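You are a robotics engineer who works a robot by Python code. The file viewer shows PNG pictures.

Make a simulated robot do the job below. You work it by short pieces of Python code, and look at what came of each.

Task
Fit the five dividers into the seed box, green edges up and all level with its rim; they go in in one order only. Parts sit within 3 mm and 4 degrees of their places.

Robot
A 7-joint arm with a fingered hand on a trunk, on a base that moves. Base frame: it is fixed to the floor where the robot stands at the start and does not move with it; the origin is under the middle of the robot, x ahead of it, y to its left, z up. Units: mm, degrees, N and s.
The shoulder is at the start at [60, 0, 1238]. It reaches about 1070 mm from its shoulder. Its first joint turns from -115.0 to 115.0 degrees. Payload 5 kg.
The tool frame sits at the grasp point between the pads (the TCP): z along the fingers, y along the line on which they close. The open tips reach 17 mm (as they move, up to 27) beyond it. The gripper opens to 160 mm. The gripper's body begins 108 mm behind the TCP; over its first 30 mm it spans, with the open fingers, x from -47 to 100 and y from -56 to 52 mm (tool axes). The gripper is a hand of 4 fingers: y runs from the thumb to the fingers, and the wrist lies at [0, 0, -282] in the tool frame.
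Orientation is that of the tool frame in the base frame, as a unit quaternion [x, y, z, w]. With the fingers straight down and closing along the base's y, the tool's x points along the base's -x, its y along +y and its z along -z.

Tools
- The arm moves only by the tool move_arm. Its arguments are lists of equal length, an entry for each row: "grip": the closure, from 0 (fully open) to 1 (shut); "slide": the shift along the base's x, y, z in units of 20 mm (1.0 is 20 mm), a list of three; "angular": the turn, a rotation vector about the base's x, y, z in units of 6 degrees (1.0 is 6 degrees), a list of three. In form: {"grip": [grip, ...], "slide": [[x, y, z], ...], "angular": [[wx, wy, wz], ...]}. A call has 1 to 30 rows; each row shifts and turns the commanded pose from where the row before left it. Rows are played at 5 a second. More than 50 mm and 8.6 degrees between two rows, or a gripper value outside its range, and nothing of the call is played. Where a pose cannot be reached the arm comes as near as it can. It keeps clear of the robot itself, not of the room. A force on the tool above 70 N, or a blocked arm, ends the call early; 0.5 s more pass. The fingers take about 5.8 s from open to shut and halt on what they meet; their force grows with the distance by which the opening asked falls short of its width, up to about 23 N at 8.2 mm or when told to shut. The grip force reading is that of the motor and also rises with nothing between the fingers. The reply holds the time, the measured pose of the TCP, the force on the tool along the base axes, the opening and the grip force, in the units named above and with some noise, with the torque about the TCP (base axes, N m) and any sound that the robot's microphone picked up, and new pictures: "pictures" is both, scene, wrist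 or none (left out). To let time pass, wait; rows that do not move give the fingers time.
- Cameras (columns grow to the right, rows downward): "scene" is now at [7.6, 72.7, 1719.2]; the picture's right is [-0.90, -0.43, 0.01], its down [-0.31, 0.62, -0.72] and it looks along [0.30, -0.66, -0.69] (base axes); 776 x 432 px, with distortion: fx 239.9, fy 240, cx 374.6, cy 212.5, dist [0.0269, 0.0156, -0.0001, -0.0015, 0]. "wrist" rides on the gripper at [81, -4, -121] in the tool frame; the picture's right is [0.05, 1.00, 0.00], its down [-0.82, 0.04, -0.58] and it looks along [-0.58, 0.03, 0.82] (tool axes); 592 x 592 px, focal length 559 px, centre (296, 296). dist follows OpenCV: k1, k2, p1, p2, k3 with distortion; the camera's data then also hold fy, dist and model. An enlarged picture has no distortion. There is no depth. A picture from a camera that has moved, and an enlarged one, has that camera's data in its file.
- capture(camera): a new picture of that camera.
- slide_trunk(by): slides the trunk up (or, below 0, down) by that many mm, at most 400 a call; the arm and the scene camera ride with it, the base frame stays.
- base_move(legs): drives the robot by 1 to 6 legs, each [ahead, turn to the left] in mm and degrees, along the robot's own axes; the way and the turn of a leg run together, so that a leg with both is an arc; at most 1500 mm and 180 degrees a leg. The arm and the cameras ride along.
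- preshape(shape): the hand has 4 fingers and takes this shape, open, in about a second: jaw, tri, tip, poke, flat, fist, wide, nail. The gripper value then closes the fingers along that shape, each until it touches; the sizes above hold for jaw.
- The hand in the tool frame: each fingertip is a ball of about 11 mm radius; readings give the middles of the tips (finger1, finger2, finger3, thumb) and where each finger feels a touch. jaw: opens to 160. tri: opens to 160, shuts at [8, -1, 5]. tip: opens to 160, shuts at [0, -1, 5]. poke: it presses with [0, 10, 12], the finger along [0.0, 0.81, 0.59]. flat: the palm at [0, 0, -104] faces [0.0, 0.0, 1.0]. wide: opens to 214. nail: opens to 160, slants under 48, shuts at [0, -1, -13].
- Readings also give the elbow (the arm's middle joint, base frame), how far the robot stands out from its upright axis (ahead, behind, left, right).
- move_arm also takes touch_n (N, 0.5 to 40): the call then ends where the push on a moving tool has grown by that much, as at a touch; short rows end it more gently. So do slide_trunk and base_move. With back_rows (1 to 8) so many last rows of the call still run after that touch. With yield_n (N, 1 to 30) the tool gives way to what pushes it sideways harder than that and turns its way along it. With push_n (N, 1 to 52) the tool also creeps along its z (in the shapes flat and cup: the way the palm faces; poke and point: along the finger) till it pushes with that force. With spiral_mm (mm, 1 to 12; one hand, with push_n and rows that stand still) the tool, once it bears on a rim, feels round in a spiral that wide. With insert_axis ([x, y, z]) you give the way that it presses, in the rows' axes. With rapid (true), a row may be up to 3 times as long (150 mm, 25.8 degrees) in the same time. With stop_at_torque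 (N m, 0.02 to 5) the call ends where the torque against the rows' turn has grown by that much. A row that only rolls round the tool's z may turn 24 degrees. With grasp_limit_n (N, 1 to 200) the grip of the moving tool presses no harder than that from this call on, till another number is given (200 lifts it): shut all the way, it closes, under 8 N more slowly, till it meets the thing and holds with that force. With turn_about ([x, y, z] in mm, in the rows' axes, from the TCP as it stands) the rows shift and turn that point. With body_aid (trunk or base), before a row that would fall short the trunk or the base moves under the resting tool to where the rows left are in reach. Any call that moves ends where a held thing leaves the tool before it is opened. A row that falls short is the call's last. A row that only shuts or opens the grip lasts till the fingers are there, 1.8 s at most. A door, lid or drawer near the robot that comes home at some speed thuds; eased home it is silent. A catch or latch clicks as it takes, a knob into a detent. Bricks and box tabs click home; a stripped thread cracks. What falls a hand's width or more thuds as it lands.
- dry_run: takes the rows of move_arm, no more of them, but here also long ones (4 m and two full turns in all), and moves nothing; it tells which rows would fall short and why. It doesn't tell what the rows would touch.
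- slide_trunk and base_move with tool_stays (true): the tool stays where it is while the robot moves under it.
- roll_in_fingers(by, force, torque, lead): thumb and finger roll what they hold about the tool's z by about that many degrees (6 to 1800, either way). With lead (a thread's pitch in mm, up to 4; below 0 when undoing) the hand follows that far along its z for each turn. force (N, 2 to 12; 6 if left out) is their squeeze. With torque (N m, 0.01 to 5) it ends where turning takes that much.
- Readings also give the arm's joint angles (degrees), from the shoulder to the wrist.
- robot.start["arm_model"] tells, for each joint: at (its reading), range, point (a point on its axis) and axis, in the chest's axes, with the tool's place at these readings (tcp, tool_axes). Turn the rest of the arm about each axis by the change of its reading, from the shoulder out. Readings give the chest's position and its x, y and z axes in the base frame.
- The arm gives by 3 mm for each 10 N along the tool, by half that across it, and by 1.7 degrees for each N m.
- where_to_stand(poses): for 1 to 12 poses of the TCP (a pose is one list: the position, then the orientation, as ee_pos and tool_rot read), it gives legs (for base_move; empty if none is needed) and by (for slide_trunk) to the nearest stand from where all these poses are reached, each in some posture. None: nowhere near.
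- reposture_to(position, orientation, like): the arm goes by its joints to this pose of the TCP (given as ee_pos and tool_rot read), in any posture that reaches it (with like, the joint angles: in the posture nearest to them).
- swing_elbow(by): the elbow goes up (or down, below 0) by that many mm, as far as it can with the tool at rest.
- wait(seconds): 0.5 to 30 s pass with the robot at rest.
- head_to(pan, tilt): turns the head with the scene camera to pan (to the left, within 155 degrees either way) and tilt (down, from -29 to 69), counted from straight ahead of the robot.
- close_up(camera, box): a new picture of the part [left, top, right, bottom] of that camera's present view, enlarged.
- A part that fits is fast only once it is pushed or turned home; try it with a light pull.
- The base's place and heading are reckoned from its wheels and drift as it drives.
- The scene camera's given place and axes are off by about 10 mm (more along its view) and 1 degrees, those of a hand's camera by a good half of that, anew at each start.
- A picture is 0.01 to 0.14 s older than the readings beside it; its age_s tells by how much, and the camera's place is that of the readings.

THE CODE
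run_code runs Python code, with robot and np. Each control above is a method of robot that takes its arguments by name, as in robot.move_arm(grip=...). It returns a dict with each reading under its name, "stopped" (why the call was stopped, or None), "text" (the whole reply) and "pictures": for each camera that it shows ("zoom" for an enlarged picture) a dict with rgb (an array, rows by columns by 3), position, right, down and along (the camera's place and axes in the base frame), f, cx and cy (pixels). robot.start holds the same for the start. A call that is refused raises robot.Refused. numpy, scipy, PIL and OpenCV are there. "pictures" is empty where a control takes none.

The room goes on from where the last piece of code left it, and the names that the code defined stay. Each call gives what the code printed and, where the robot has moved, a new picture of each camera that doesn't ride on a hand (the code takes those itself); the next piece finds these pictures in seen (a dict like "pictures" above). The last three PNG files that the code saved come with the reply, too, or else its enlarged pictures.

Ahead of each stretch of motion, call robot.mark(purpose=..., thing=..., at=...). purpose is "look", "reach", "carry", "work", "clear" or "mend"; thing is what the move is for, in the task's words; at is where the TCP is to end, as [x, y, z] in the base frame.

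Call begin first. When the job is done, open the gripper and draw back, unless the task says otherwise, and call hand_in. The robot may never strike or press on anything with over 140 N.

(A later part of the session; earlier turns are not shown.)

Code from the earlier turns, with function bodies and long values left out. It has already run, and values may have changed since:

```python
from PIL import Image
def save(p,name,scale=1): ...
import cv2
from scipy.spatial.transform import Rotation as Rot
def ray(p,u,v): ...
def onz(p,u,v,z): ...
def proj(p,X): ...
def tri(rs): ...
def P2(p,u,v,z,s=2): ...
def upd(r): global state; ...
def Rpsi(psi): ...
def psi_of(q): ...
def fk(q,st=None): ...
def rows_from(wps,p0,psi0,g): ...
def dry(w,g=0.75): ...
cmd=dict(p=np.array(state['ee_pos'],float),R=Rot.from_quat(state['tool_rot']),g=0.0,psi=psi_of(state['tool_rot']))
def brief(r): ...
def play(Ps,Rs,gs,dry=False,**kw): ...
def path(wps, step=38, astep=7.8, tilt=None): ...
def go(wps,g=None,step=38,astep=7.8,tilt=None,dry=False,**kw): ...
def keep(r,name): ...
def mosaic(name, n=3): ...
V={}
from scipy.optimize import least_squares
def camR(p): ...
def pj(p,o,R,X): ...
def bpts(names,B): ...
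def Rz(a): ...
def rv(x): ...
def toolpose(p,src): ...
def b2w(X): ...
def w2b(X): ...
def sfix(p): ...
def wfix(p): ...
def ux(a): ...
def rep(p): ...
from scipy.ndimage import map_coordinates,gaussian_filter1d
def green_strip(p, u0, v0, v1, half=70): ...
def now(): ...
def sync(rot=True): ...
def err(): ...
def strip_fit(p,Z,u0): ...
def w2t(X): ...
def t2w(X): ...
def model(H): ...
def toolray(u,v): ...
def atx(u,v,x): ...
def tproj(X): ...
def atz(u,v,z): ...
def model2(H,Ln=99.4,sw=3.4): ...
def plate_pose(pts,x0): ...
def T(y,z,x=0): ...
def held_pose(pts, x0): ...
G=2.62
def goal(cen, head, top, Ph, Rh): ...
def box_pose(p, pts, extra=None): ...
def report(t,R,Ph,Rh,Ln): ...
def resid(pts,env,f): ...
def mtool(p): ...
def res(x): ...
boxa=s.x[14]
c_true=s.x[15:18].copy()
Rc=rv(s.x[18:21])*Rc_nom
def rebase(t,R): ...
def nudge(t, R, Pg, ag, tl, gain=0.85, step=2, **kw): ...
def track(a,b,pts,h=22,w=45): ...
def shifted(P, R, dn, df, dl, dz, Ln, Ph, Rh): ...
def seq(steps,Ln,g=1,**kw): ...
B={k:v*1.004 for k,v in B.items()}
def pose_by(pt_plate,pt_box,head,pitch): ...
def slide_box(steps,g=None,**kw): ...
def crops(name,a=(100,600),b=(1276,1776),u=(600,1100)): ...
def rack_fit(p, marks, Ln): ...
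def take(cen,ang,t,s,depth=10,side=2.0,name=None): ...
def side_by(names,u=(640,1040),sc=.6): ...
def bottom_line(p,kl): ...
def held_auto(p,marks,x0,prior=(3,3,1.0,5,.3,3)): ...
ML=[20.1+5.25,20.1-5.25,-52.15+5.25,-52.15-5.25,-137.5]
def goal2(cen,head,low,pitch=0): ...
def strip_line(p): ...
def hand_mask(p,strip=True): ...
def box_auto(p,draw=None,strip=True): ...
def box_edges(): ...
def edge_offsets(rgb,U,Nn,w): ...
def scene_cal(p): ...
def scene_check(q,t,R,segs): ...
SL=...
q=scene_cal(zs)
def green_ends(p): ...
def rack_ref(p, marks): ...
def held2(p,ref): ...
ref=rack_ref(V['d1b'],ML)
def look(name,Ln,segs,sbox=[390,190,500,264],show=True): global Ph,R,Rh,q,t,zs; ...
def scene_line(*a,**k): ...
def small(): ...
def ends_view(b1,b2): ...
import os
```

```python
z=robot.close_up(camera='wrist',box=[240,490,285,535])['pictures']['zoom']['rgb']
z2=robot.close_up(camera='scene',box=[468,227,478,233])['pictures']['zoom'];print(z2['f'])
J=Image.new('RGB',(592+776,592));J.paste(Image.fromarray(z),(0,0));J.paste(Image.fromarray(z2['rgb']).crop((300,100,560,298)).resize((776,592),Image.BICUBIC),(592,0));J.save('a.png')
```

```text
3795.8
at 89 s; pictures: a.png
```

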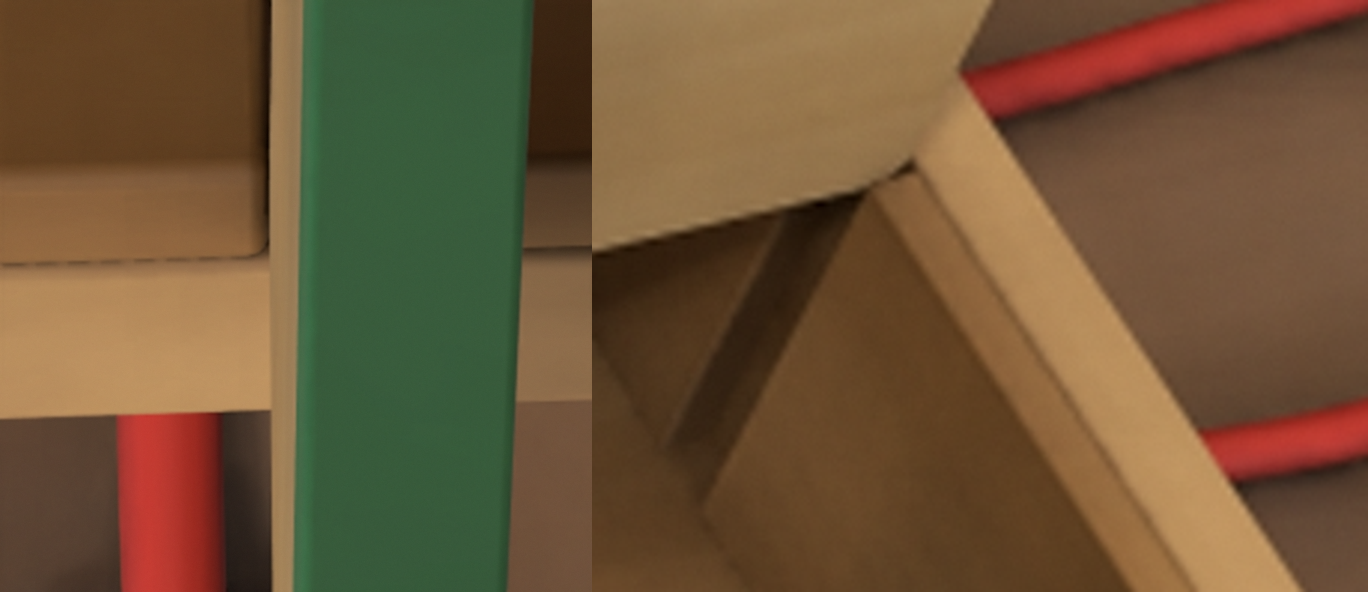

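```python
r=slide_box([(.2,-.4,-.3),(.3,-.7,-1.2),(.3,-.9,-2.4),(.3,-1,-3.8)],touch_n=1.5)
m=mosaic('i1e');Ph,Rh=held2(m,ref);t,R=box_auto(m);report(t,R,Ph,Rh,139)
ends_view([398,235,422,249],[460,222,484,236])
```

```text
t 90.6 p [367.3, -622.2, 950.0] psi 8.52 z [0.0268, -0.0641, -0.9976] F [-0.3, 0.3, -0.1] T [0.03, -0.02, 0.02] w 1.1 gf 6.5 stop None
bottom edge 0.198 26.5 15.0
held [ -2.25   0.42 -11.03   4.84  -0.86  -0.2 ] cost 3.6
auto [ 0.7   0.16 -1.67 -0.11  0.6   0.15] n 244 rms px 1.63
[139, 0, 50] [138.62  40.74 -10.15]
[-139, 0, 50] [-139.37   40.3    -7.67]
[139, 0, 0] [139.06  39.98  39.84]
[-139, 0, 0] [-138.93   39.54   42.33]
at 91 s; pictures: scene, a.png
```

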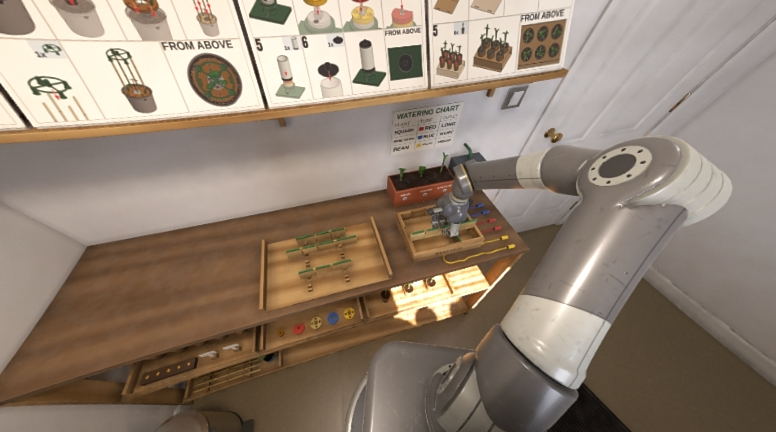

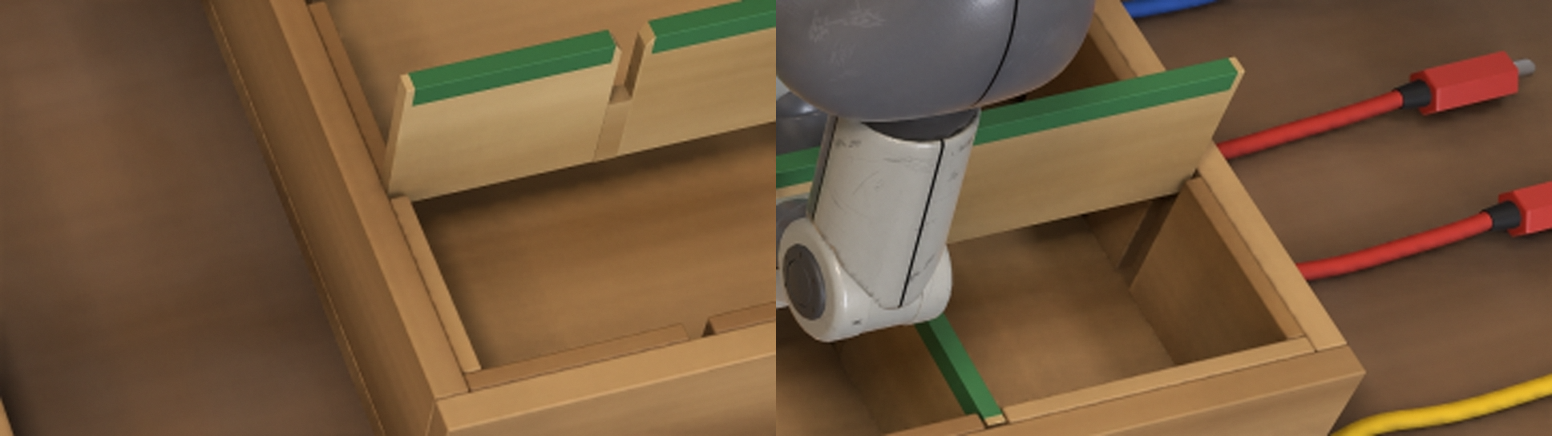

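```python
zs=robot.close_up(camera='scene',box=[390,190,500,264])['pictures']['zoom'];q=scene_cal(zs)
for X0,X1 in ((132,95),(70,35),(-132,-90)):
    print(scene_line(q,b2w([X0,B['F']+2.5,-4]),b2w([X1,B['F']+2.5,-4]),np.array([0,1.,0]),w=5))
z2=robot.close_up(camera='scene',box=[406,238,416,244])['pictures']['zoom']
Image.fromarray(z2['rgb']).crop((260,100,520,298)).resize((776,592),Image.BICUBIC).save('a.png')
print([ (k,green_ends(V[k])[1]) for k in ('d1b','i1b','i1c','i1d','i1e')])
```

```text
scene [ 3.98 -0.56 -5.46 -0.12  0.21 -0.24] n 765.0 med 0.19
(0.67, 1.21)
(0.82, 0.97)
(1.54, 1.32)
[('d1b', array([ 730.6,  848.7, 1365. , 1433.1])), ('i1b', array([ 732. ,  849.2, 1362.7, 1429.7])), ('i1c', array([ 723.9,  843.2, 1368.1, 1437.2])), ('i1d', array([ 717.4,  837.1, 1368.6, 1438.8])), ('i1e', array([ 723. ,  842. , 1366.7, 1435.7]))]
at 91 s; pictures: a.png
```

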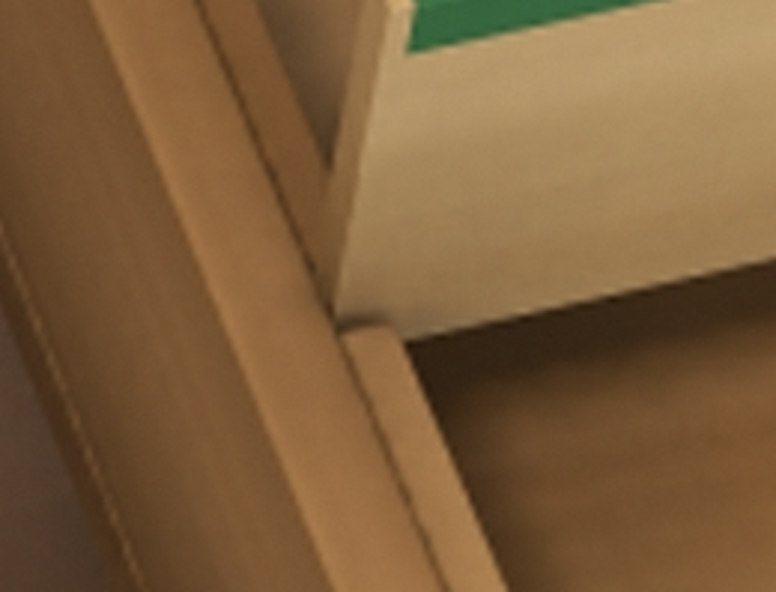

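```python
r=slide_box([(-.3,.1,-2),(-.5,.2,-6),(-.5,.2,-11),(-.5,.3,-16),(-.5,.3,-21),(-.5,.3,-26),(-.5,.3,-31),(-.5,.3,-36),(-.5,.3,-40),(-.5,.3,-43),(-.5,.3,-45)],touch_n=2.5);print(r.get('touch'))
m=mosaic('i1f');print(green_ends(m)[1])
save(robot.close_up(camera='scene',box=[390,190,500,264])['pictures']['zoom'],'a.png',1.5)
```

```text
t 93.5 p [367.2, -622.8, 907.7] psi 8.52 z [0.0268, -0.0641, -0.9976] F [0.5, 0.3, 1.2] T [0.03, -0.01, 0.04] w 1.0 gf 6.6 stop stopped in row 11: the force on the tool changed by as much as was asked; the commanded pose now lies on the row's line, as far along as the tool got
[[30.9, 2.3, 5.7], [-0.5, 1.8, 6.3], [-29.8, 1.6, 4.8], [0.4, -2.6, 5.6]]
[ 723.8  842.6 1369.1 1438.2]
at 94 s; pictures: scene, a.png
```

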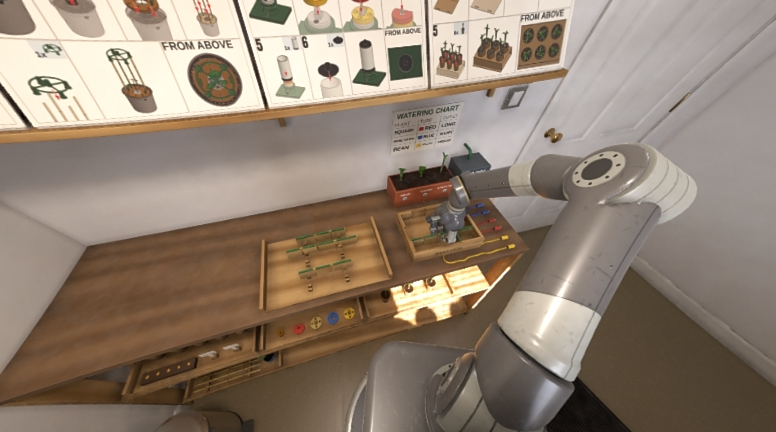

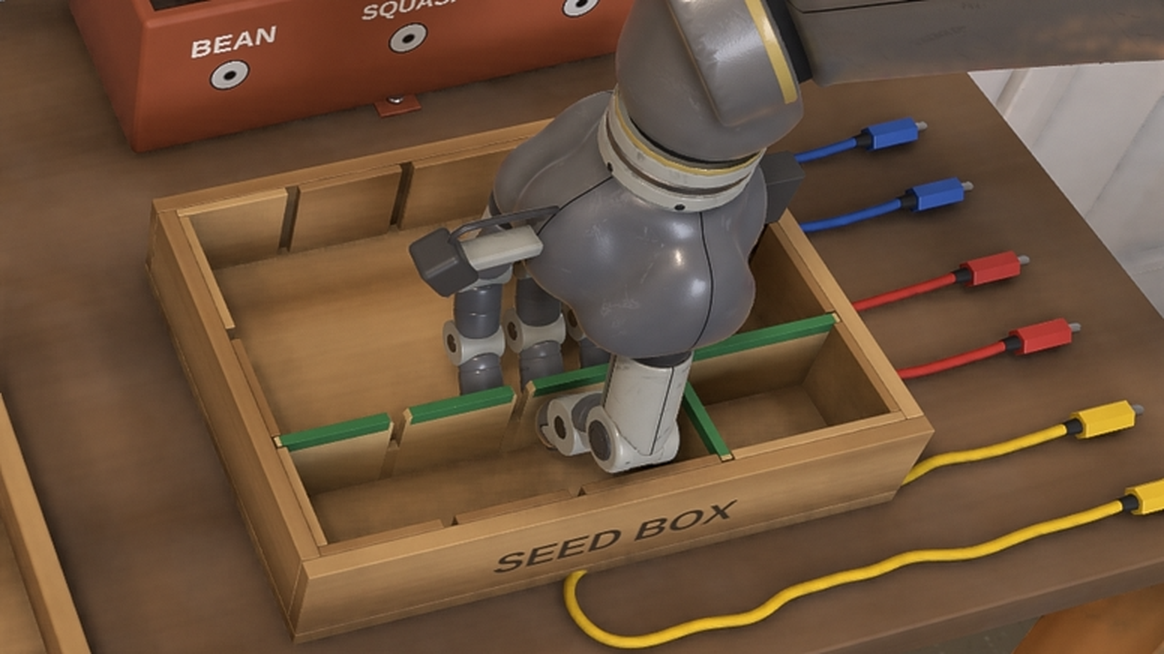

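```python
def fixpsi():
    a=psi_of(cmd['R'].as_quat());cmd['psi']=a+360*round((cmd['psi']-a)/360)
robot.mark(purpose='clear',thing='second divider (long, front)',at=(cmd['p']+[0,0,45]).tolist())
r=play([cmd['p']],[cmd['R']],[0.912]);fixpsi()
T0=np.array([838.3,-572.5,868.5])
h=t2w([9.5,-100.6,0]);x,y,z=cmd['p']
w=[[x,y+.5,930,369],[x+6,y+1,958,369],[x+90,y-8,980,369.2],[h[0]-50,h[1]-2,978,369.6],[h[0],h[1],945,369.6]]
print(go(w,dry=True))
robot.mark(purpose='reach',thing='third divider (short, one slot up, one down)',at=[float(h[0]),float(h[1]),907])
r=go(w);print(r['joint angles'])
m=mosaic('d5a');save(m,'a.png',.4)
M5=[22.05+5.25,22.05-5.25,-40+5.25,-40-5.25,-97.2]
cen,ang,t,R=rack_fit(m,M5,99)
save(robot.close_up(camera='scene',box=[390,190,500,264])['pictures']['zoom'],'b.png',1)
```

```text
t 94.8 p [367.2, -622.8, 907.3] psi 8.52 z [0.0268, -0.0641, -0.9976] F [0.0, -0.7, -1.1] T [-0.03, -0.03, -0.02] w 12.7 gf 0.1 stop None
every row is in reach
fingertips at the last pose, as now bent (base frame): [[897.0, -681.0, 938.0], [867.0, -686.0, 937.0], [838.0, -691.0, 939.0], [861.0, -649.0, 940.0]]
t 98.4 p [864.5, -671.4, 943.9] psi 9.64 z [-0.006, -0.0005, -1.0] F [-0.9, 0.5, 0.3] T [0.05, 0.0, -0.02] w 13.0 gf 0.1 stop None
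[-19.3, 61.6, 39.8, 71.8, -60.3, 71.3, 23.1]
ends [np.float64(561.5), np.float64(661.5), np.float64(1060.5), np.float64(1127.5), np.float64(1402.5)]
centre [ 855.58 -670.79  916.8 ] heading 9.688258391851704 res [ 0.1   0.05 -0.11 -0.21  0.17] tool [ 864.13 -671.19  943.69] in tool [-8.21 -1.89 26.93]
at 98 s; pictures: scene, a.png, b.png
```

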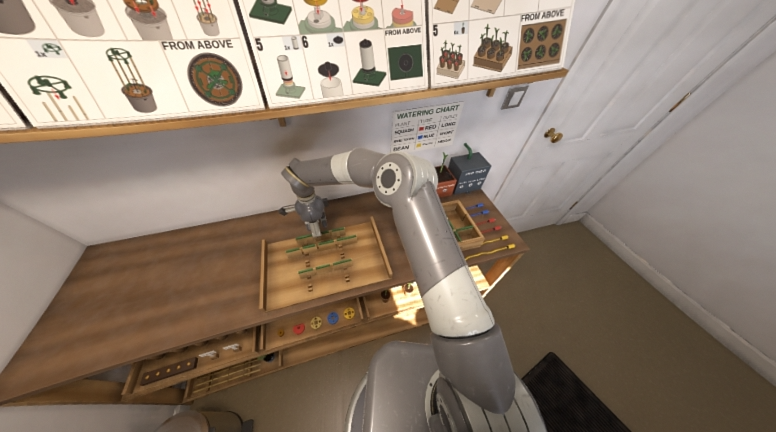

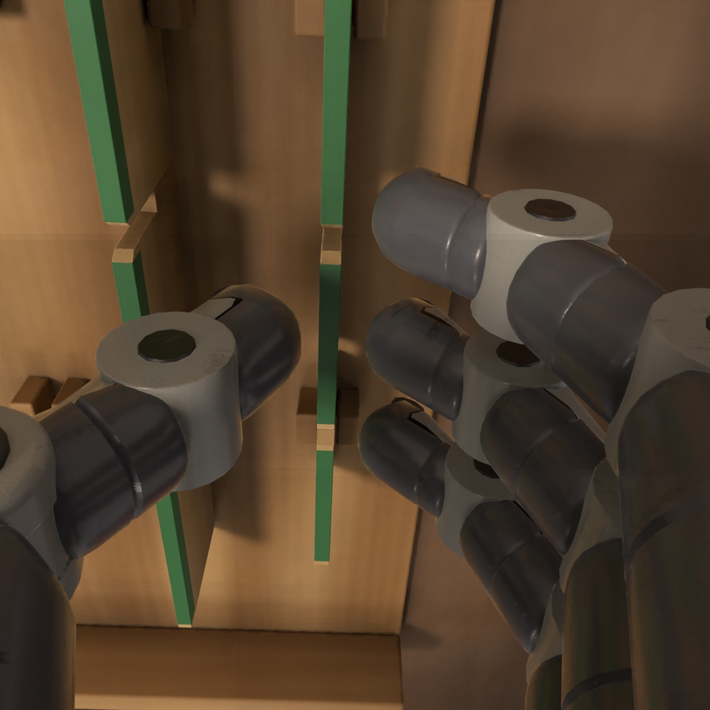

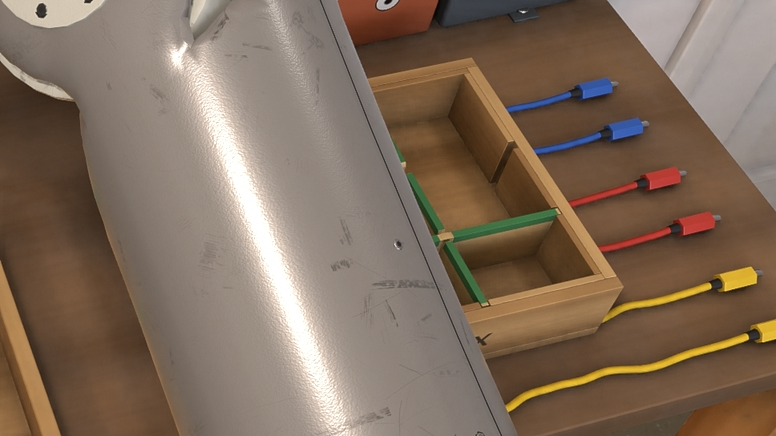

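```python
def take(cen,ang,t,s,depth=10,side=2.0,end=0.0):
    rebase(cmd['p']+.7*(t-cmd['p']),cmd['R']);Rg=Rpsi(360+ang)
    P=cen+Rg.apply([s,-side,depth])
    r=go([[*(P+[0,0,26]),360+ang],[*P,360+ang]],step=11);print('touch',r.get('touch'))
    P=cen+Rg.apply([s,-end,depth])
    r=play([P]*4,[Rg]*4,[1]*4,grasp_limit_n=7);print(r['fingertips'],r.get('touch'))
    return r
r=take(cen,ang,t,9.5,depth=9.5,side=0)
m=mosaic('d5b');ref=rack_ref(m,M5)
if all(isinstance(a,list) for a in r['touch']):
    x,y,z=cmd['p'];hd=cmd['psi']
    robot.mark(purpose='carry',thing='third divider (short, one slot up, one down)',at=b2w([B['A'],-9.5,-10]).tolist())
    r=go([[x,y,z+26,hd]],step=9);print(r.get('touch'))
    m=mosaic('d5c');Ph,Rh=held2(m,ref);side_by(['d5b','d5c'],sc=.4)
```

```text
t 99.8 p [865.5, -668.0, 906.8] psi 10.21 z [-0.006, -0.0005, -1.0] F [0.0, 0.9, -0.4] T [-0.02, -0.01, 0.0] w 13.0 gf 0.1 stop None
touch None
t 101.3 p [865.8, -667.9, 906.5] psi 10.21 z [-0.0038, -0.0023, -1.0] F [0.0, -0.6, 0.8] T [-0.04, -0.04, -0.03] w 0.0 gf 7.2 stop None
[[30.3, 10.9, 7.0], [-0.5, 11.0, 7.0], [-30.3, 11.1, 5.6], [0.4, -12.8, 4.3]] [[30.4, 3.9, 7.4], [-0.8, 2.6, 7.1], [-30.5, 1.2, 6.3], [0.0, -3.3, 3.4]]
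ref [ -9.56   0.74 -10.7 ] 0.2647023826150771 [ 0.07  0.02 -0.   -0.21  0.12]
t 102.6 p [866.6, -668.3, 934.9] psi 10.21 z [-0.0038, -0.0023, -1.0] F [0.0, -0.6, -1.1] T [-0.01, 0.02, -0.01] w 0.0 gf 6.5 stop None
[[30.3, 2.4, 6.3], [0.8, 1.3, 7.1], [-30.4, 1.9, 5.7], [0.2, -3.3, 4.9]]
bottom edge 0.018 5.0 3.0
held [ -9.51   0.17 -10.66   2.28  -0.08   0.01] cost 2.0
at 103 s; pictures: scene, a.png
```

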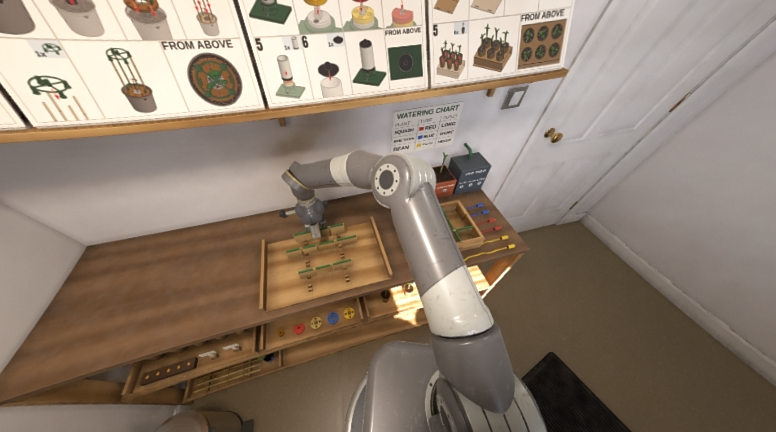

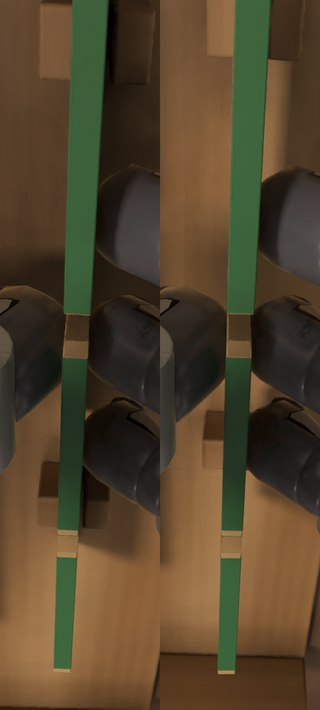

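```python
Rh=Rot.from_euler('xyz',[1.2,-.08,0],degrees=True)
Pg,ag,tl=goal2((B['A'],0),270+boxa,9,0.6);print(Pg,ag,tl)
x,y,z=cmd['p']
w=[[x-2,y+1,968,hd],[x-60,y+8,988,hd-8],[Pg[0]+45,Pg[1]+3,990,ag+6],[*Pg,ag]]
print(go(w,step=28,tilt=tl,dry=True))
r=go(w,step=28,tilt=tl);print(r.get('touch'),r['joint angles'])
m=mosaic('i5a');t,R=box_auto(m,'a.png')
zs=robot.close_up(camera='scene',box=[385,190,495,264])['pictures']['zoom'];save(zs,'b.png',1.5);q=scene_cal(zs)
save(robot.close_up(camera='wrist',box=[250,250,310,310])['pictures']['zoom'],'c.png',.7)
print(strip_line(m),green_ends(V['d5c'])[1])
```

```text
[ 451.76 -657.67  967.02] 278.8938474383393 [-1.2   0.68  0.01]
every row is in reach
fingertips at the last pose, as now bent (base frame): [[446.0, -687.0, 961.0], [441.0, -658.0, 961.0], [436.0, -628.0, 961.0], [465.0, -654.0, 963.0]]
t 106.6 p [450.8, -658.0, 966.5] psi -80.99 z [-0.0178, -0.0085, -0.9998] F [-0.3, -0.6, 0.1] T [0.03, 0.0, -0.01] w 0.5 gf 6.8 stop None
[[29.9, 2.5, 6.6], [0.4, 2.1, 6.6], [-31.1, 3.2, 5.9], [0.5, -1.8, 4.9]] [15.1, 42.6, 26.1, 97.4, -40.1, 53.0, 79.3]
auto [ 0.74  0.06 -0.47  0.47 -0.04  0.15] n 183 rms px 1.43
scene [ 4.27  0.22 -5.87 -0.17  0.23 -0.22] n 772.0 med 0.23
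([array([ -0.  , 806.72]), array([ -0.03, 896.48])], [789.5, 901.5, 1325.5, 1395.5, np.float64(1668.5)]) [ 783.1  895.9 1326.5 1397.  1676.2]
at 107 s; pictures: scene, a.png, b.png, c.png
```

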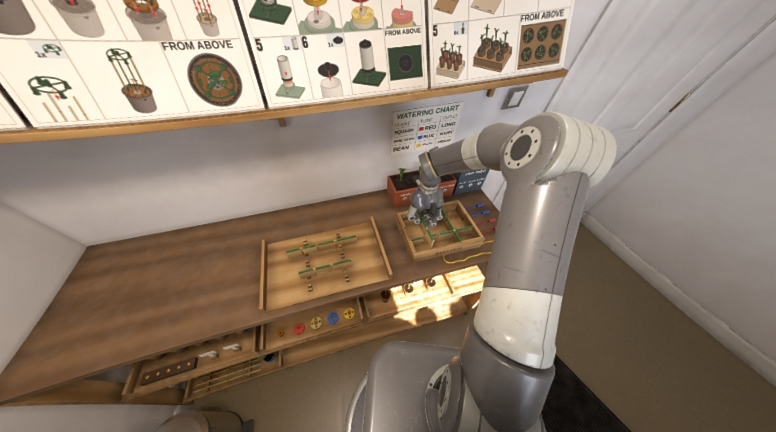

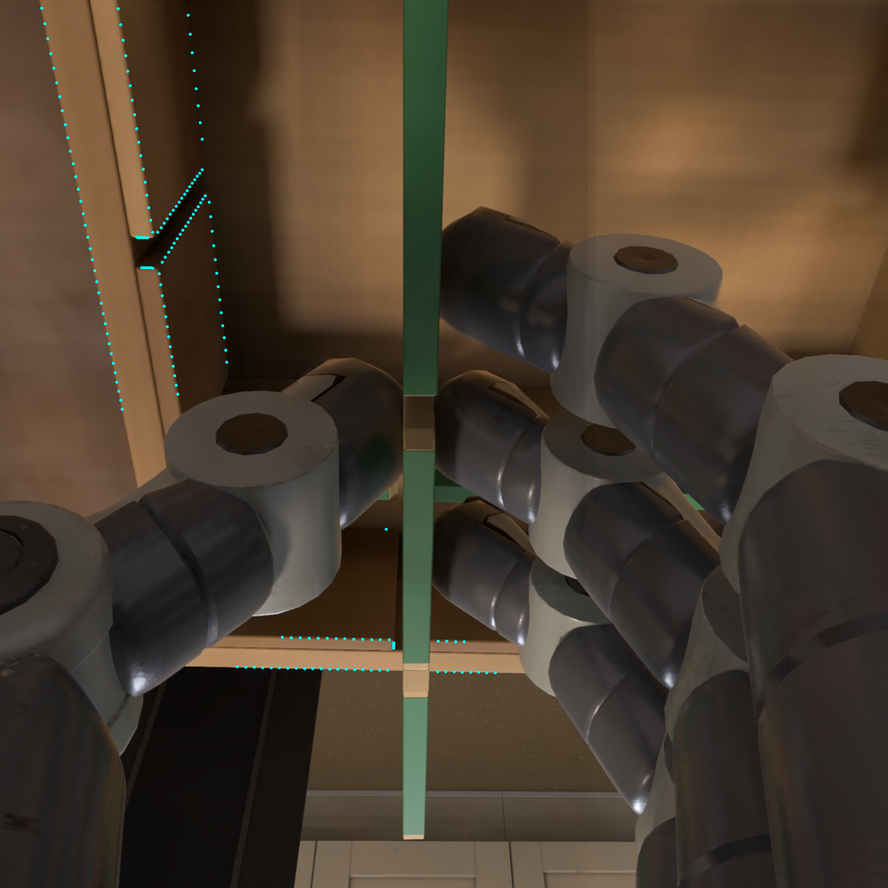

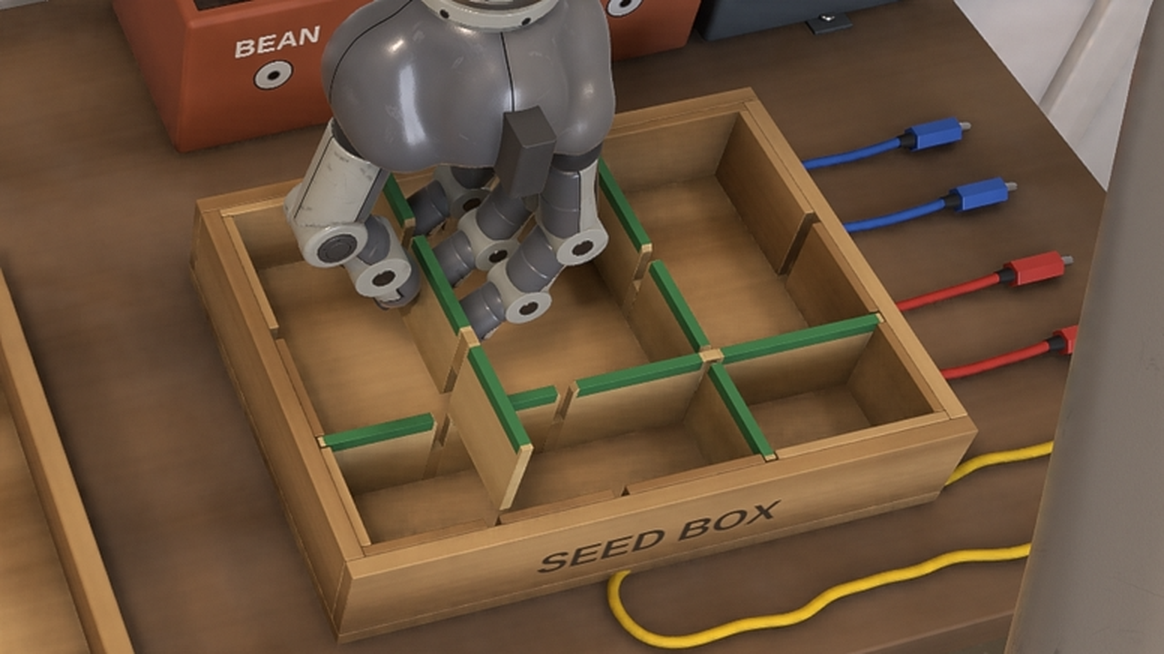

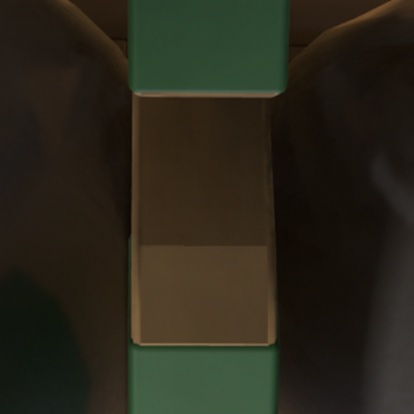

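```python
import inspect
def wrist_meas(p,strip):
    t0,R0_=mtool(p);X,Dv,N=box_edges();M=hand_mask(p,False);(kl,kr),_=strip_line(p)
    cv2.fillPoly(M,[np.int32([(kl[1]-strip,0),(kr[1]+8,0),(np.polyval(kr,1776)+8,1776),(np.polyval(kl,1776)-strip*.5,1776)])],1)
    oc=w2b(t0+R0_.apply(c_true));v=oc-X;ok=(v*N).sum(1)/np.linalg.norm(v,axis=1)>.12;X,Dv=b2w(X[ok]),Rz(boxa).apply(Dv[ok])
    ok=(R0_*Rc).inv().apply(X-t0-R0_.apply(c_true))[:,2]>30;X,Dv=X[ok],Dv[ok]
    pr=lambda x,X:tproj((rv(x[3:6])*R0_).inv().apply(X-t0-x[:3]))
    x=np.zeros(6);U=pr(x,X);ok=(U.min(1)>8)&(U.max(1)<1767)&(map_coordinates(M,U[:,::-1].T,order=0,mode='nearest')==0);X,Dv,U=X[ok],Dv[ok],U[ok]
    Tn=pr(x,X+Dv)-U;Nn=np.stack([-Tn[:,1],Tn[:,0]],1);Nn/=np.linalg.norm(Nn,axis=1)[:,None]
    key=np.round(np.c_[abs(Dv),X-Dv*(X*Dv).sum(1)[:,None]],1);_,eid,cnt=np.unique(key,axis=0,return_inverse=True,return_counts=True);we=np.sqrt(np.minimum(2.5/cnt[eid.ravel()],.25))/1.5
    Lg=np.log(cv2.GaussianBlur(p['rgb'].astype(np.float32),(0,0),1.0)+10);ss=np.arange(-70,70.1,.5);Q=U[:,None]+ss[None,:,None]*Nn[:,None]
    Pf=np.stack([map_coordinates(Lg[...,c],[Q[...,1],Q[...,0]],order=1,mode='nearest') for c in range(3)],-1)
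    Gr=np.linalg.norm(np.gradient(Pf,axis=1),axis=2)*2*(map_coordinates(M,[Q[...,1],Q[...,0]],order=0,mode='nearest')==0)
    J=np.stack([((pr(np.eye(6)[i]*.1,X)-U)*Nn).sum(1)/.1 for i in range(3)],1);n=np.arange(len(U))
    Gc=gaussian_filter1d(np.minimum(Gr,.08),5,axis=1);g1=np.arange(-3.6,3.7,.3);Gd=np.array(np.meshgrid(g1,g1,np.arange(-3,3.1,.5))).reshape(3,-1).T
    x[:3]=Gd[(Gc[n[None],np.clip(np.round((Gd@J.T+70)*2).astype(int),0,len(ss)-1)]*we).sum(1).argmax()]
    for wd in (7,5,4):
        c=((pr(x,X)-U)*Nn).sum(1);j=(Gr*np.exp(-.5*((ss[None]-c[:,None])/wd)**2)*(abs(ss[None]-c[:,None])<=wd+1)).argmax(1)
        for _ in range(3): j=np.clip(j,1,len(ss)-2);j=j+np.stack([Gr[n,j+e] for e in (-1,0,1)]).argmax(0)-1
        w=np.minimum(Gr[n,j]/.06,1)*(Gr[n,j]>.025)*we
        f=lambda x,w=w,j=j:np.r_[w*np.clip(((pr(x,X)-U)*Nn).sum(1)-ss[j],-9,9),x[:3]/1.2,x[3:6]/.1]
        x=least_squares(f,x).x
    return f,x,t0,R0_
def joint(p,q,segs,Ln,bottom=True):
    x0,marks=ref;(kl,kr),_=strip_line(p);E2=green_ends(p)[1][:len(marks)];marks=marks[:len(E2)]
    lines=[(kr,G,0,2)]
    if bottom: kb=bottom_line(p,kl);lines+=[(kl,-G,7,1),(kb,-2.5,50,2)]
    else: lines+=[(kl,-G,1.5,.7)]
    fb,xb,t0,R0_=wrist_meas(p,kl[1]-kb[1]+7 if bottom else 8);x0=np.array(x0,float)
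    def fh(x):
        f=lambda X:tproj(Rot.from_euler('xyz',x[3:],degrees=True).apply(X)+x[:3]);out=[]
        for k,y,z,w in lines:
            u=f([[55,y,z],[0,y,z],[-90,y,z]]);out+=list(w*(u[:,0]-np.polyval(k,u[:,1])))
        return np.r_[out,(f([[m_,1.2,0] for m_ in marks])[:,1]-E2)/.6,(x-x0)/np.array((.4,3,.4,5,2,3))]
    x=np.r_[xb,least_squares(fh,x0).x,0,0]
    Wd=lambda x,X:t0+x[:3]+(rv(x[3:6])*R0_).apply(x[6:9]+Rot.from_euler('xyz',x[9:12],degrees=True).apply(X))
    print('wrist only',w2b(Wd(x,[[Ln,0,50],[-Ln,0,50]])).round(2).tolist())
    for wd in (2.6,1.5):
        ms=[]
        for nm,a,b in segs:
            X=np.linspace(a,b,30);U=proj(q,Wd(x,X));Tn=U[-1]-U[0];Nn=np.array([-Tn[1],Tn[0]])/np.linalg.norm(Tn)
            ss,Gr=edge_offsets(q['rgb'],U,np.tile(Nn,(30,1)),wd);g=np.median(Gr,0);j=g.argmax()
            if 0<j<len(ss)-1 and g[j]>.1: ms.append((nm,X[15],U[15]+ss[j]*Nn,Nn))
        fs=lambda x:np.array([(proj(q,Wd(x,X))[0]+x[12:14]-u)@Nn/.45 for _,X,u,Nn in ms])
        s=least_squares(lambda x:np.r_[fb(x[:6]),fh(x[6:12]),fs(x),x[12:]/.3],x,loss='soft_l1',f_scale=1.5);x=s.x
    print('tool',x[:6],'held',x[6:12],{m_[0]:round(float(v),1) for m_,v in zip(ms,fs(x))})
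    return t0+x[:3],rv(x[3:6])*R0_,x[6:9],Rot.from_euler('xyz',x[9:12],degrees=True)
S5=[('bot far',[-92,-2.5,50],[-50,-2.5,50]),('bot mid',[-32,-2.5,50],[5,-2.5,50]),('band far',[-92,-G,7],[-50,-G,7]),('top far',[-92,G,0],[-50,G,0]),('top mid',[-30,G,0],[10,G,0]),('band mid',[-30,-G,7],[10,-G,7]),('end r',[-99,2.5,5],[-99,2.5,42])]
def show_err(): print('err',Rz(-boxa).apply(t-cmd['p']),Rz(-boxa).apply(np.degrees((R*cmd['R'].inv()).as_rotvec())))
t,R,Ph,Rh=joint(V['i5a'],q,S5,99,bottom=False);report(t,R,Ph,Rh,99);show_err();print(B['A'])
Image.new('RGB',(8,8)).save('a.png')
```

```text
wrist only [[82.09, -98.59, 11.35], [78.09, 99.34, 8.19]]
tool [ 0.34  0.03  0.81  0.07 -0.09 -0.07] held [ -9.52   0.65 -11.12   1.93   0.82  -1.19] {'bot far': -0.1, 'bot mid': 0.1, 'band far': -1.1, 'top far': -0.2, 'top mid': -0.0, 'band mid': -0.9, 'end r': -0.5}
[99, 0, 50] [ 81.51 -98.97  12.03]
[-99, 0, 50] [77.57 98.96  8.44]
[99, 0, 0] [ 80.72 -98.08  62.01]
[-99, 0, 0] [76.78 99.85 58.43]
err [-1.05  0.43  0.68] [ 0.44 -0.16 -0.07]
80.28387306069652
at 107 s; pictures: a.png
```

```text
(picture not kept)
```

```python
S5=[(n,[a[0],a[1],6.2 if a[2]==7 else a[2]],[b[0],b[1],6.2 if b[2]==7 else b[2]]) for n,a,b in S5]
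def look2(name,Ln,segs,bottom,sbox=[385,190,495,264],zb=None):
    global Ph,Rh,t,R,zs,q
    m=mosaic(name);zs=robot.close_up(camera='scene',box=sbox)['pictures']['zoom'];q=scene_cal(zs)
    t,R,Ph,Rh=joint(m,q,segs,Ln,bottom);report(t,R,Ph,Rh,Ln);show_err()
    z=zs if zb is None else robot.close_up(camera='scene',box=zb)['pictures']['zoom']
    J=Image.new('RGB',(1076,436));J.paste(Image.fromarray(m['rgb'][900:1772,530:1130]).resize((300,436),Image.LANCZOS),(0,0));J.paste(Image.fromarray(z['rgb']),(300,0));J.save('a.png')
Pg,ag,tl=goal2((B['A'],0),270+boxa,3.5,0.7);print(Pg,ag,tl)
r=nudge(t,R,Pg,ag,tl,gain=.7,step=2)
look2('i5b',99,S5,False,zb=[400,210,470,260])
```

```text
[ 451.85 -657.43  960.92] 277.6747038853133 [-1.93 -0.08 -0.  ]
t 108.1 p [452.4, -655.8, 962.1] psi -81.88 z [-0.035, -0.0067, -0.9994] F [-0.2, -0.5, -0.5] T [-0.03, 0.0, 0.01] w 0.5 gf 6.9 stop None
scene [ 4.34  0.2  -5.88 -0.16  0.23 -0.23] n 775.0 med 0.24
wrist only [[81.52, -97.58, 4.32], [80.45, 100.4, 2.1]]
tool [ 0.   -0.49  0.44  0.07 -0.04 -0.04] held [ -9.55   0.65 -11.08   1.97   0.81  -1.19] {'bot far': -0.1, 'bot mid': -0.1, 'band far': -0.2, 'top far': -0.4, 'top mid': -0.4, 'band mid': -0.2, 'end r': -0.7}
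[99, 0, 50] [ 80.94 -98.     5.01]
[-99, 0, 50] [79.78 99.98  2.38]
[99, 0, 0] [ 81.08 -97.34  55.01]
[-99, 0, 0] [ 79.93 100.64  52.37]
err [0.24 0.99 0.25] [-0.07  0.2   0.33]
at 108 s; pictures: scene, a.png
```

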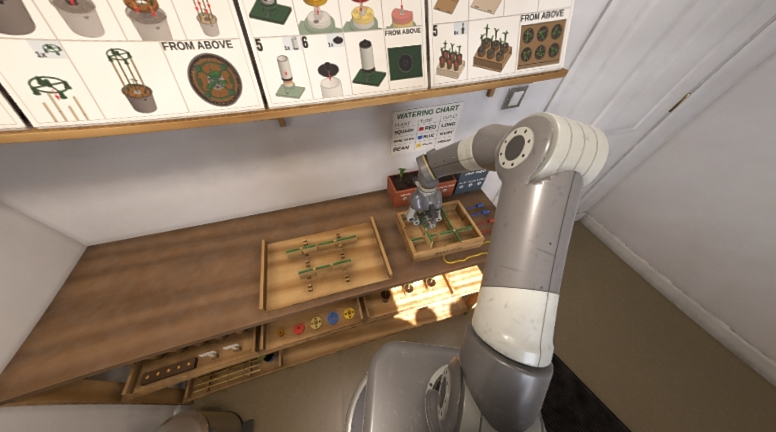

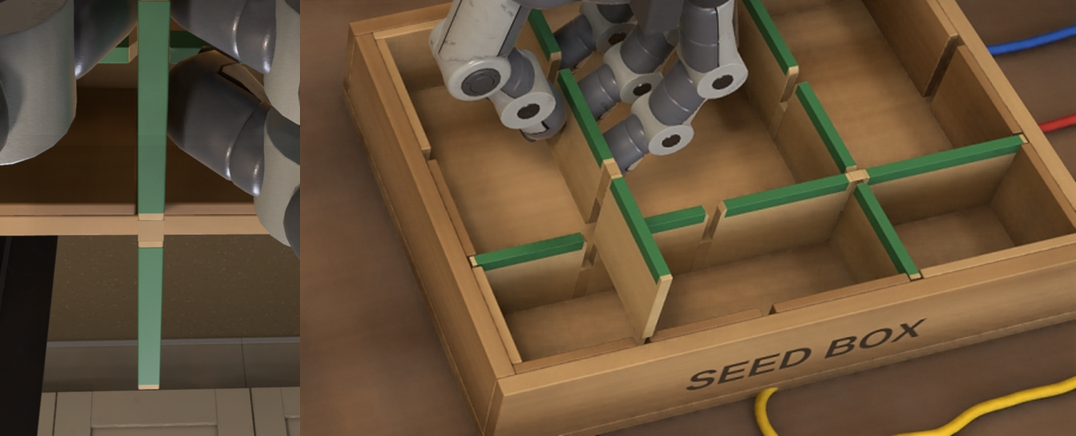

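```python
r=slide_box([(0,-.5,-.6),(0,-.8,-1.8),(0,-.8,-3.2),(-.1,-.8,-4.6),(-.3,-.8,-6),(-.4,-.8,-7.2)],touch_n=1.5)
look2('i5c',99,S5,False,zb=[400,210,470,260])
```

```text
t 109.8 p [452.1, -657.2, 953.7] psi -81.88 z [-0.035, -0.0067, -0.9994] F [0.9, 0.1, 0.2] T [-0.06, -0.02, -0.03] w 0.3 gf 7.2 stop None
scene [ 4.53  0.12 -6.14 -0.17  0.25 -0.24] n 774.0 med 0.23
wrist only [[82.25, -99.87, 0.34], [81.22, 97.98, -7.23]]
tool [ 0.82 -0.65  0.5   0.1  -0.05 -0.06] held [ -9.86   0.91 -11.02   3.05   2.27  -1.01] {'bot far': 0.7, 'bot mid': -0.8, 'band far': 0.1, 'top far': -0.1, 'top mid': -0.5, 'band mid': -0.3, 'end r': -0.2}
[99, 0, 50] [  81.6  -100.07    0.72]
[-99, 0, 50] [80.64 97.77 -7.13]
[99, 0, 0] [ 80.87 -98.09  50.67]
[-99, 0, 0] [79.91 99.75 42.82]
err [0.77 0.65 0.57] [-0.12  0.29  0.4 ]
at 110 s; pictures: scene, a.png
```

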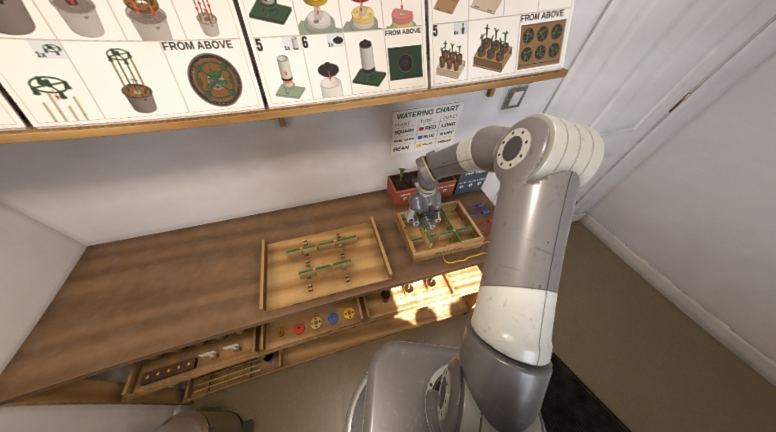

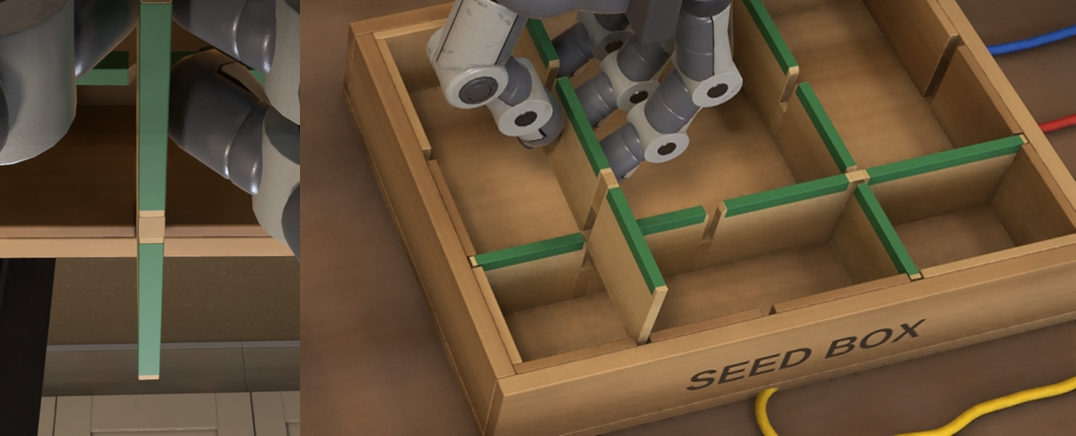

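```python
r=slide_box([(-.6,.3,.2),(-1.0,.6,-.2),(-1.3,.7,-1),(-1.6,.7,-2),(-1.8,.7,-3.2)],touch_n=1.5)
look2('i5d',99,S5,False,zb=[400,210,470,260])
```

```text
t 111.2 p [450.6, -655.5, 951.2] psi -81.88 z [-0.035, -0.0067, -0.9994] F [0.3, 0.4, 0.2] T [-0.03, -0.02, -0.02] w 0.2 gf 7.2 stop None
scene [ 4.24  0.21 -5.91 -0.16  0.23 -0.22] n 764.0 med 0.23
wrist only [[81.24, -97.98, -4.04], [82.0, 99.92, -10.48]]
tool [ 1.03 -0.44 -0.87  0.06 -0.04 -0.21] held [ -9.7    0.93 -11.04   3.19   2.14  -0.79] {'top mid': -1.5, 'band mid': -1.3, 'end r': -0.1}
[99, 0, 50] [ 79.64 -98.35  -3.28]
[-99, 0, 50] [ 80.6   99.53 -10.28]
[99, 0, 0] [ 78.81 -96.58  46.68]
[-99, 0, 0] [ 79.77 101.3   39.68]
err [1.45 1.66 0.16] [0.   0.3  0.07]
at 111 s; pictures: scene, a.png
```

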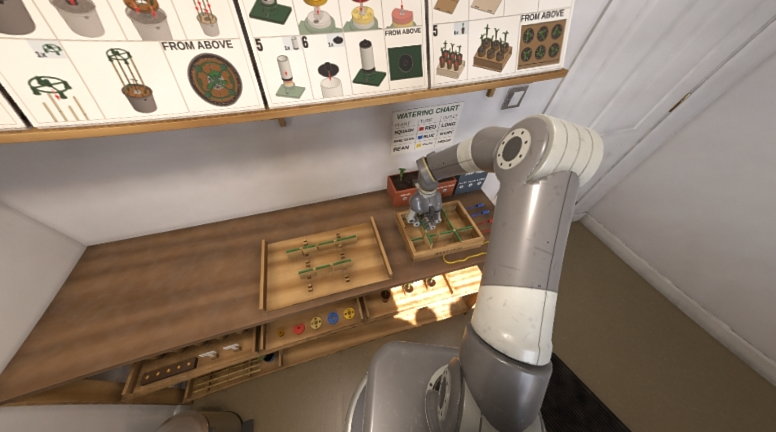

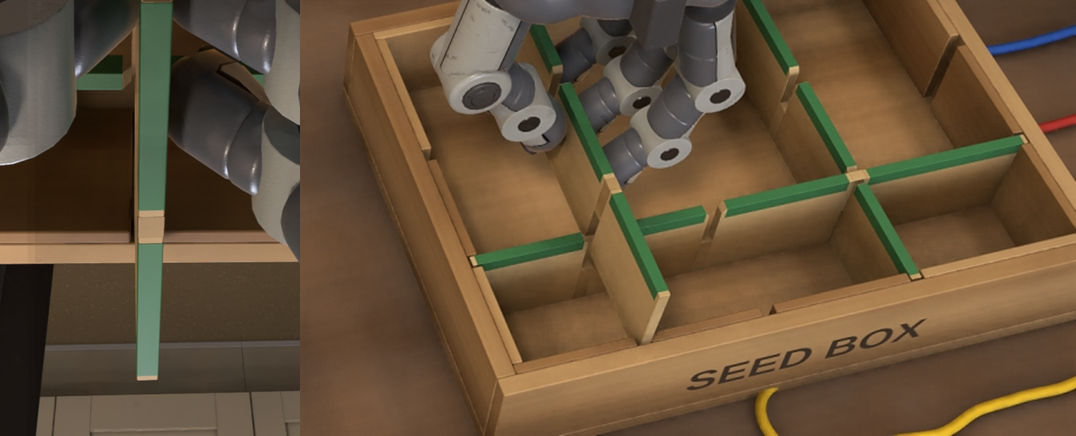

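```python
t,R,Ph,Rh=joint(V['i5d'],q,S5,99,True);report(t,R,Ph,Rh,99)
def lower(cen,head,Ln,stop=-51,dx=(0,0)):
    A=w2b(t+R.apply(Ph+Rh.apply([[Ln,0,50],[-Ln,0,50]])));z0=A[:,2].mean();f0=np.degrees((A[0,2]-A[1,2])/(2*Ln))
    e=(R*cmd['R'].inv()).as_rotvec();rebase(cmd['p']+.6*(t-cmd['p']),Rot.from_rotvec(.6*e)*cmd['R'])
    zz=[z0-1.5,z0-4,z0-7.5]+list(np.linspace(z0-12,stop-5,int(np.ceil((z0-12-stop+5)/4.8))+1))+[stop-2,stop]
    Q=[pose_by([0,0,50],[cen[0]+dx[0],cen[1]+dx[1],z],head,f0*max(0,1-(i+1)/3)) for i,z in enumerate(zz)];print(Q[0][0]-cmd['p'])
    r=play([a[0] for a in Q],[a[1] for a in Q],[1]*len(Q),touch_n=2.5);fixpsi();print(r.get('touch'),w2b(r['ee_pos']));return r
r=lower((B['A'],0),270+boxa,99)
m=mosaic('i5e');print(green_ends(m)[1],green_ends(V['i5d'])[1])
save(robot.close_up(camera='scene',box=[385,190,495,264])['pictures']['zoom'],'a.png',1.5)
```

```text
bottom edge 0.194 12.5 5.0
wrist only [[79.99, -98.5, -3.37], [79.97, 99.39, -10.08]]
tool [ 0.78 -0.97 -0.38  0.01 -0.05  0.04] held [ -9.8    0.96 -10.91   3.37   2.09  -0.81] {'bot far': 0.3, 'bot mid': -0.6, 'band far': -0.1, 'top far': -0.3, 'top mid': -0.3, 'band mid': -0.3, 'end r': -0.2}
[99, 0, 50] [ 79.87 -98.73  -2.91]
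[-99, 0, 50] [79.92 99.15 -9.93]
[99, 0, 0] [ 78.87 -96.96  47.05]
[-99, 0, 0] [ 78.92 100.92  40.03]
[ 1.62  0.05 -1.34]
t 114.2 p [452.1, -657.0, 907.2] psi -81.93 z [-0.0569, 0.0229, -0.9981] F [-0.2, -0.6, 2.4] T [0.0, 0.01, 0.07] w 1.1 gf 6.5 stop stopped in row 13: the force on the tool changed by as much as was asked; the commanded pose now lies on the row's line, as far along as the tool got
[[30.1, 1.8, 5.8], [0.1, 1.5, 6.1], [-30.8, 3.2, 5.4], [-0.3, -3.5, 4.3]] [ 80.67  -8.51 -11.37]
[ 799.5  909.4 1323.3 1390.5 1653.5] [ 795.7  905.3 1319.7 1386.8 1650.4]
at 114 s; pictures: scene, a.png
```

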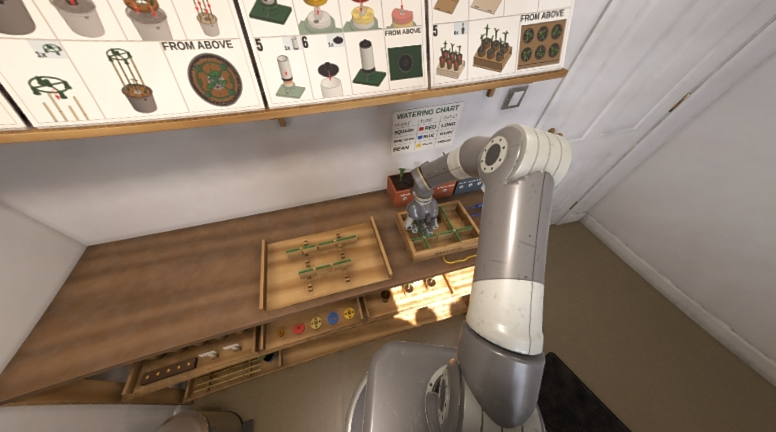

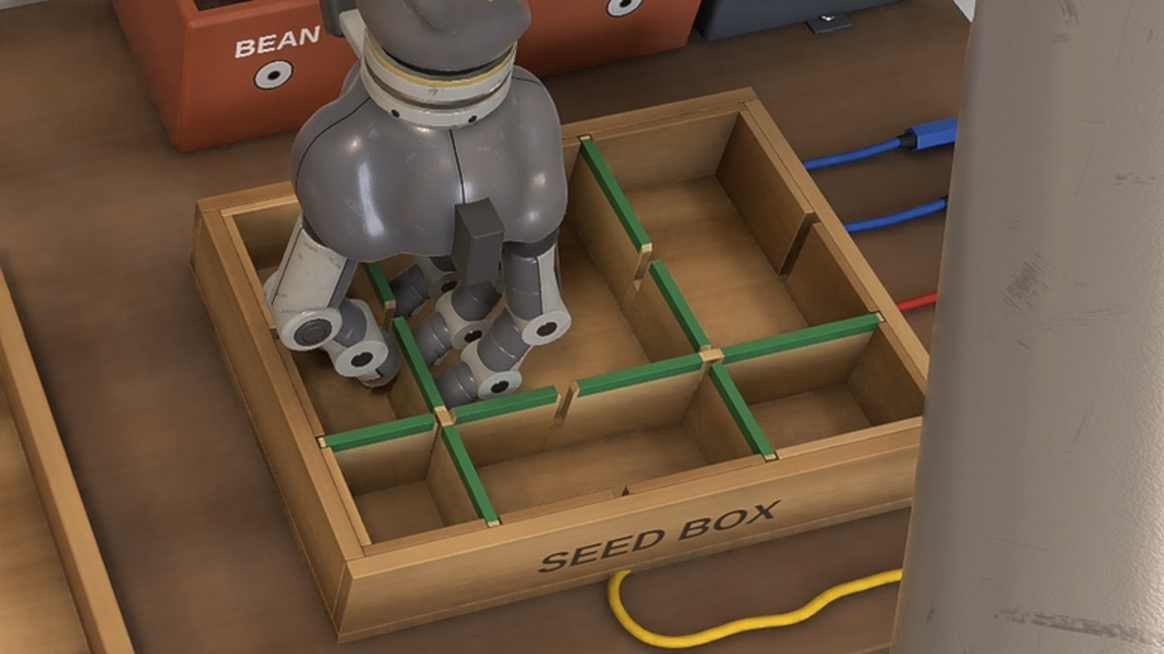

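```python
robot.mark(purpose='clear',thing='third divider (short, one slot up, one down)',at=(cmd['p']+[0,0,45]).tolist())
r=play([cmd['p']],[cmd['R']],[0.912]);fixpsi()
T0=np.array([838.5,-572.2,868.5])
h=t2w([3,-50.3,0]);x,y,z=cmd['p'];a0=cmd['psi']
w=[[x,y,930,a0],[x+6,y,958,a0],[x+80,y+8,980,a0+18],[h[0]-45,h[1]-4,978,365],[h[0],h[1],945,369.6]]
robot.mark(purpose='reach',thing='fourth divider (long, back)',at=[float(h[0]),float(h[1]),907])
r=go(w);print(r['joint angles'])
m=mosaic('d4a');save(m,'a.png',.35)
cen,ang,t,R=rack_fit(m,ML,139)
```

```text
t 115.4 p [452.4, -656.5, 905.5] psi -81.94 z [-0.0573, 0.0285, -0.998] F [0.4, -0.1, 0.3] T [0.0, 0.01, 0.02] w 11.0 gf 0.0 stop None
t 119.3 p [847.9, -619.7, 944.5] psi 9.87 z [-0.0038, -0.0023, -1.0] F [-0.3, -0.9, -0.3] T [0.02, -0.02, -0.01] w 11.2 gf 0.0 stop None
[-16.6, 55.1, 39.6, 85.7, -57.6, 63.4, 30.2]
ends [np.float64(503.5), np.float64(607.5), np.float64(1084.5), np.float64(1151.5), np.float64(1538.5)]
centre [ 846.24 -620.49  916.38] heading 9.686850031336277 res [ 0.1   0.    0.09 -0.31  0.12] tool [ 847.25 -620.3   944.47] in tool [-0.91 -0.05 28.1 ]
at 119 s; pictures: scene, a.png
```

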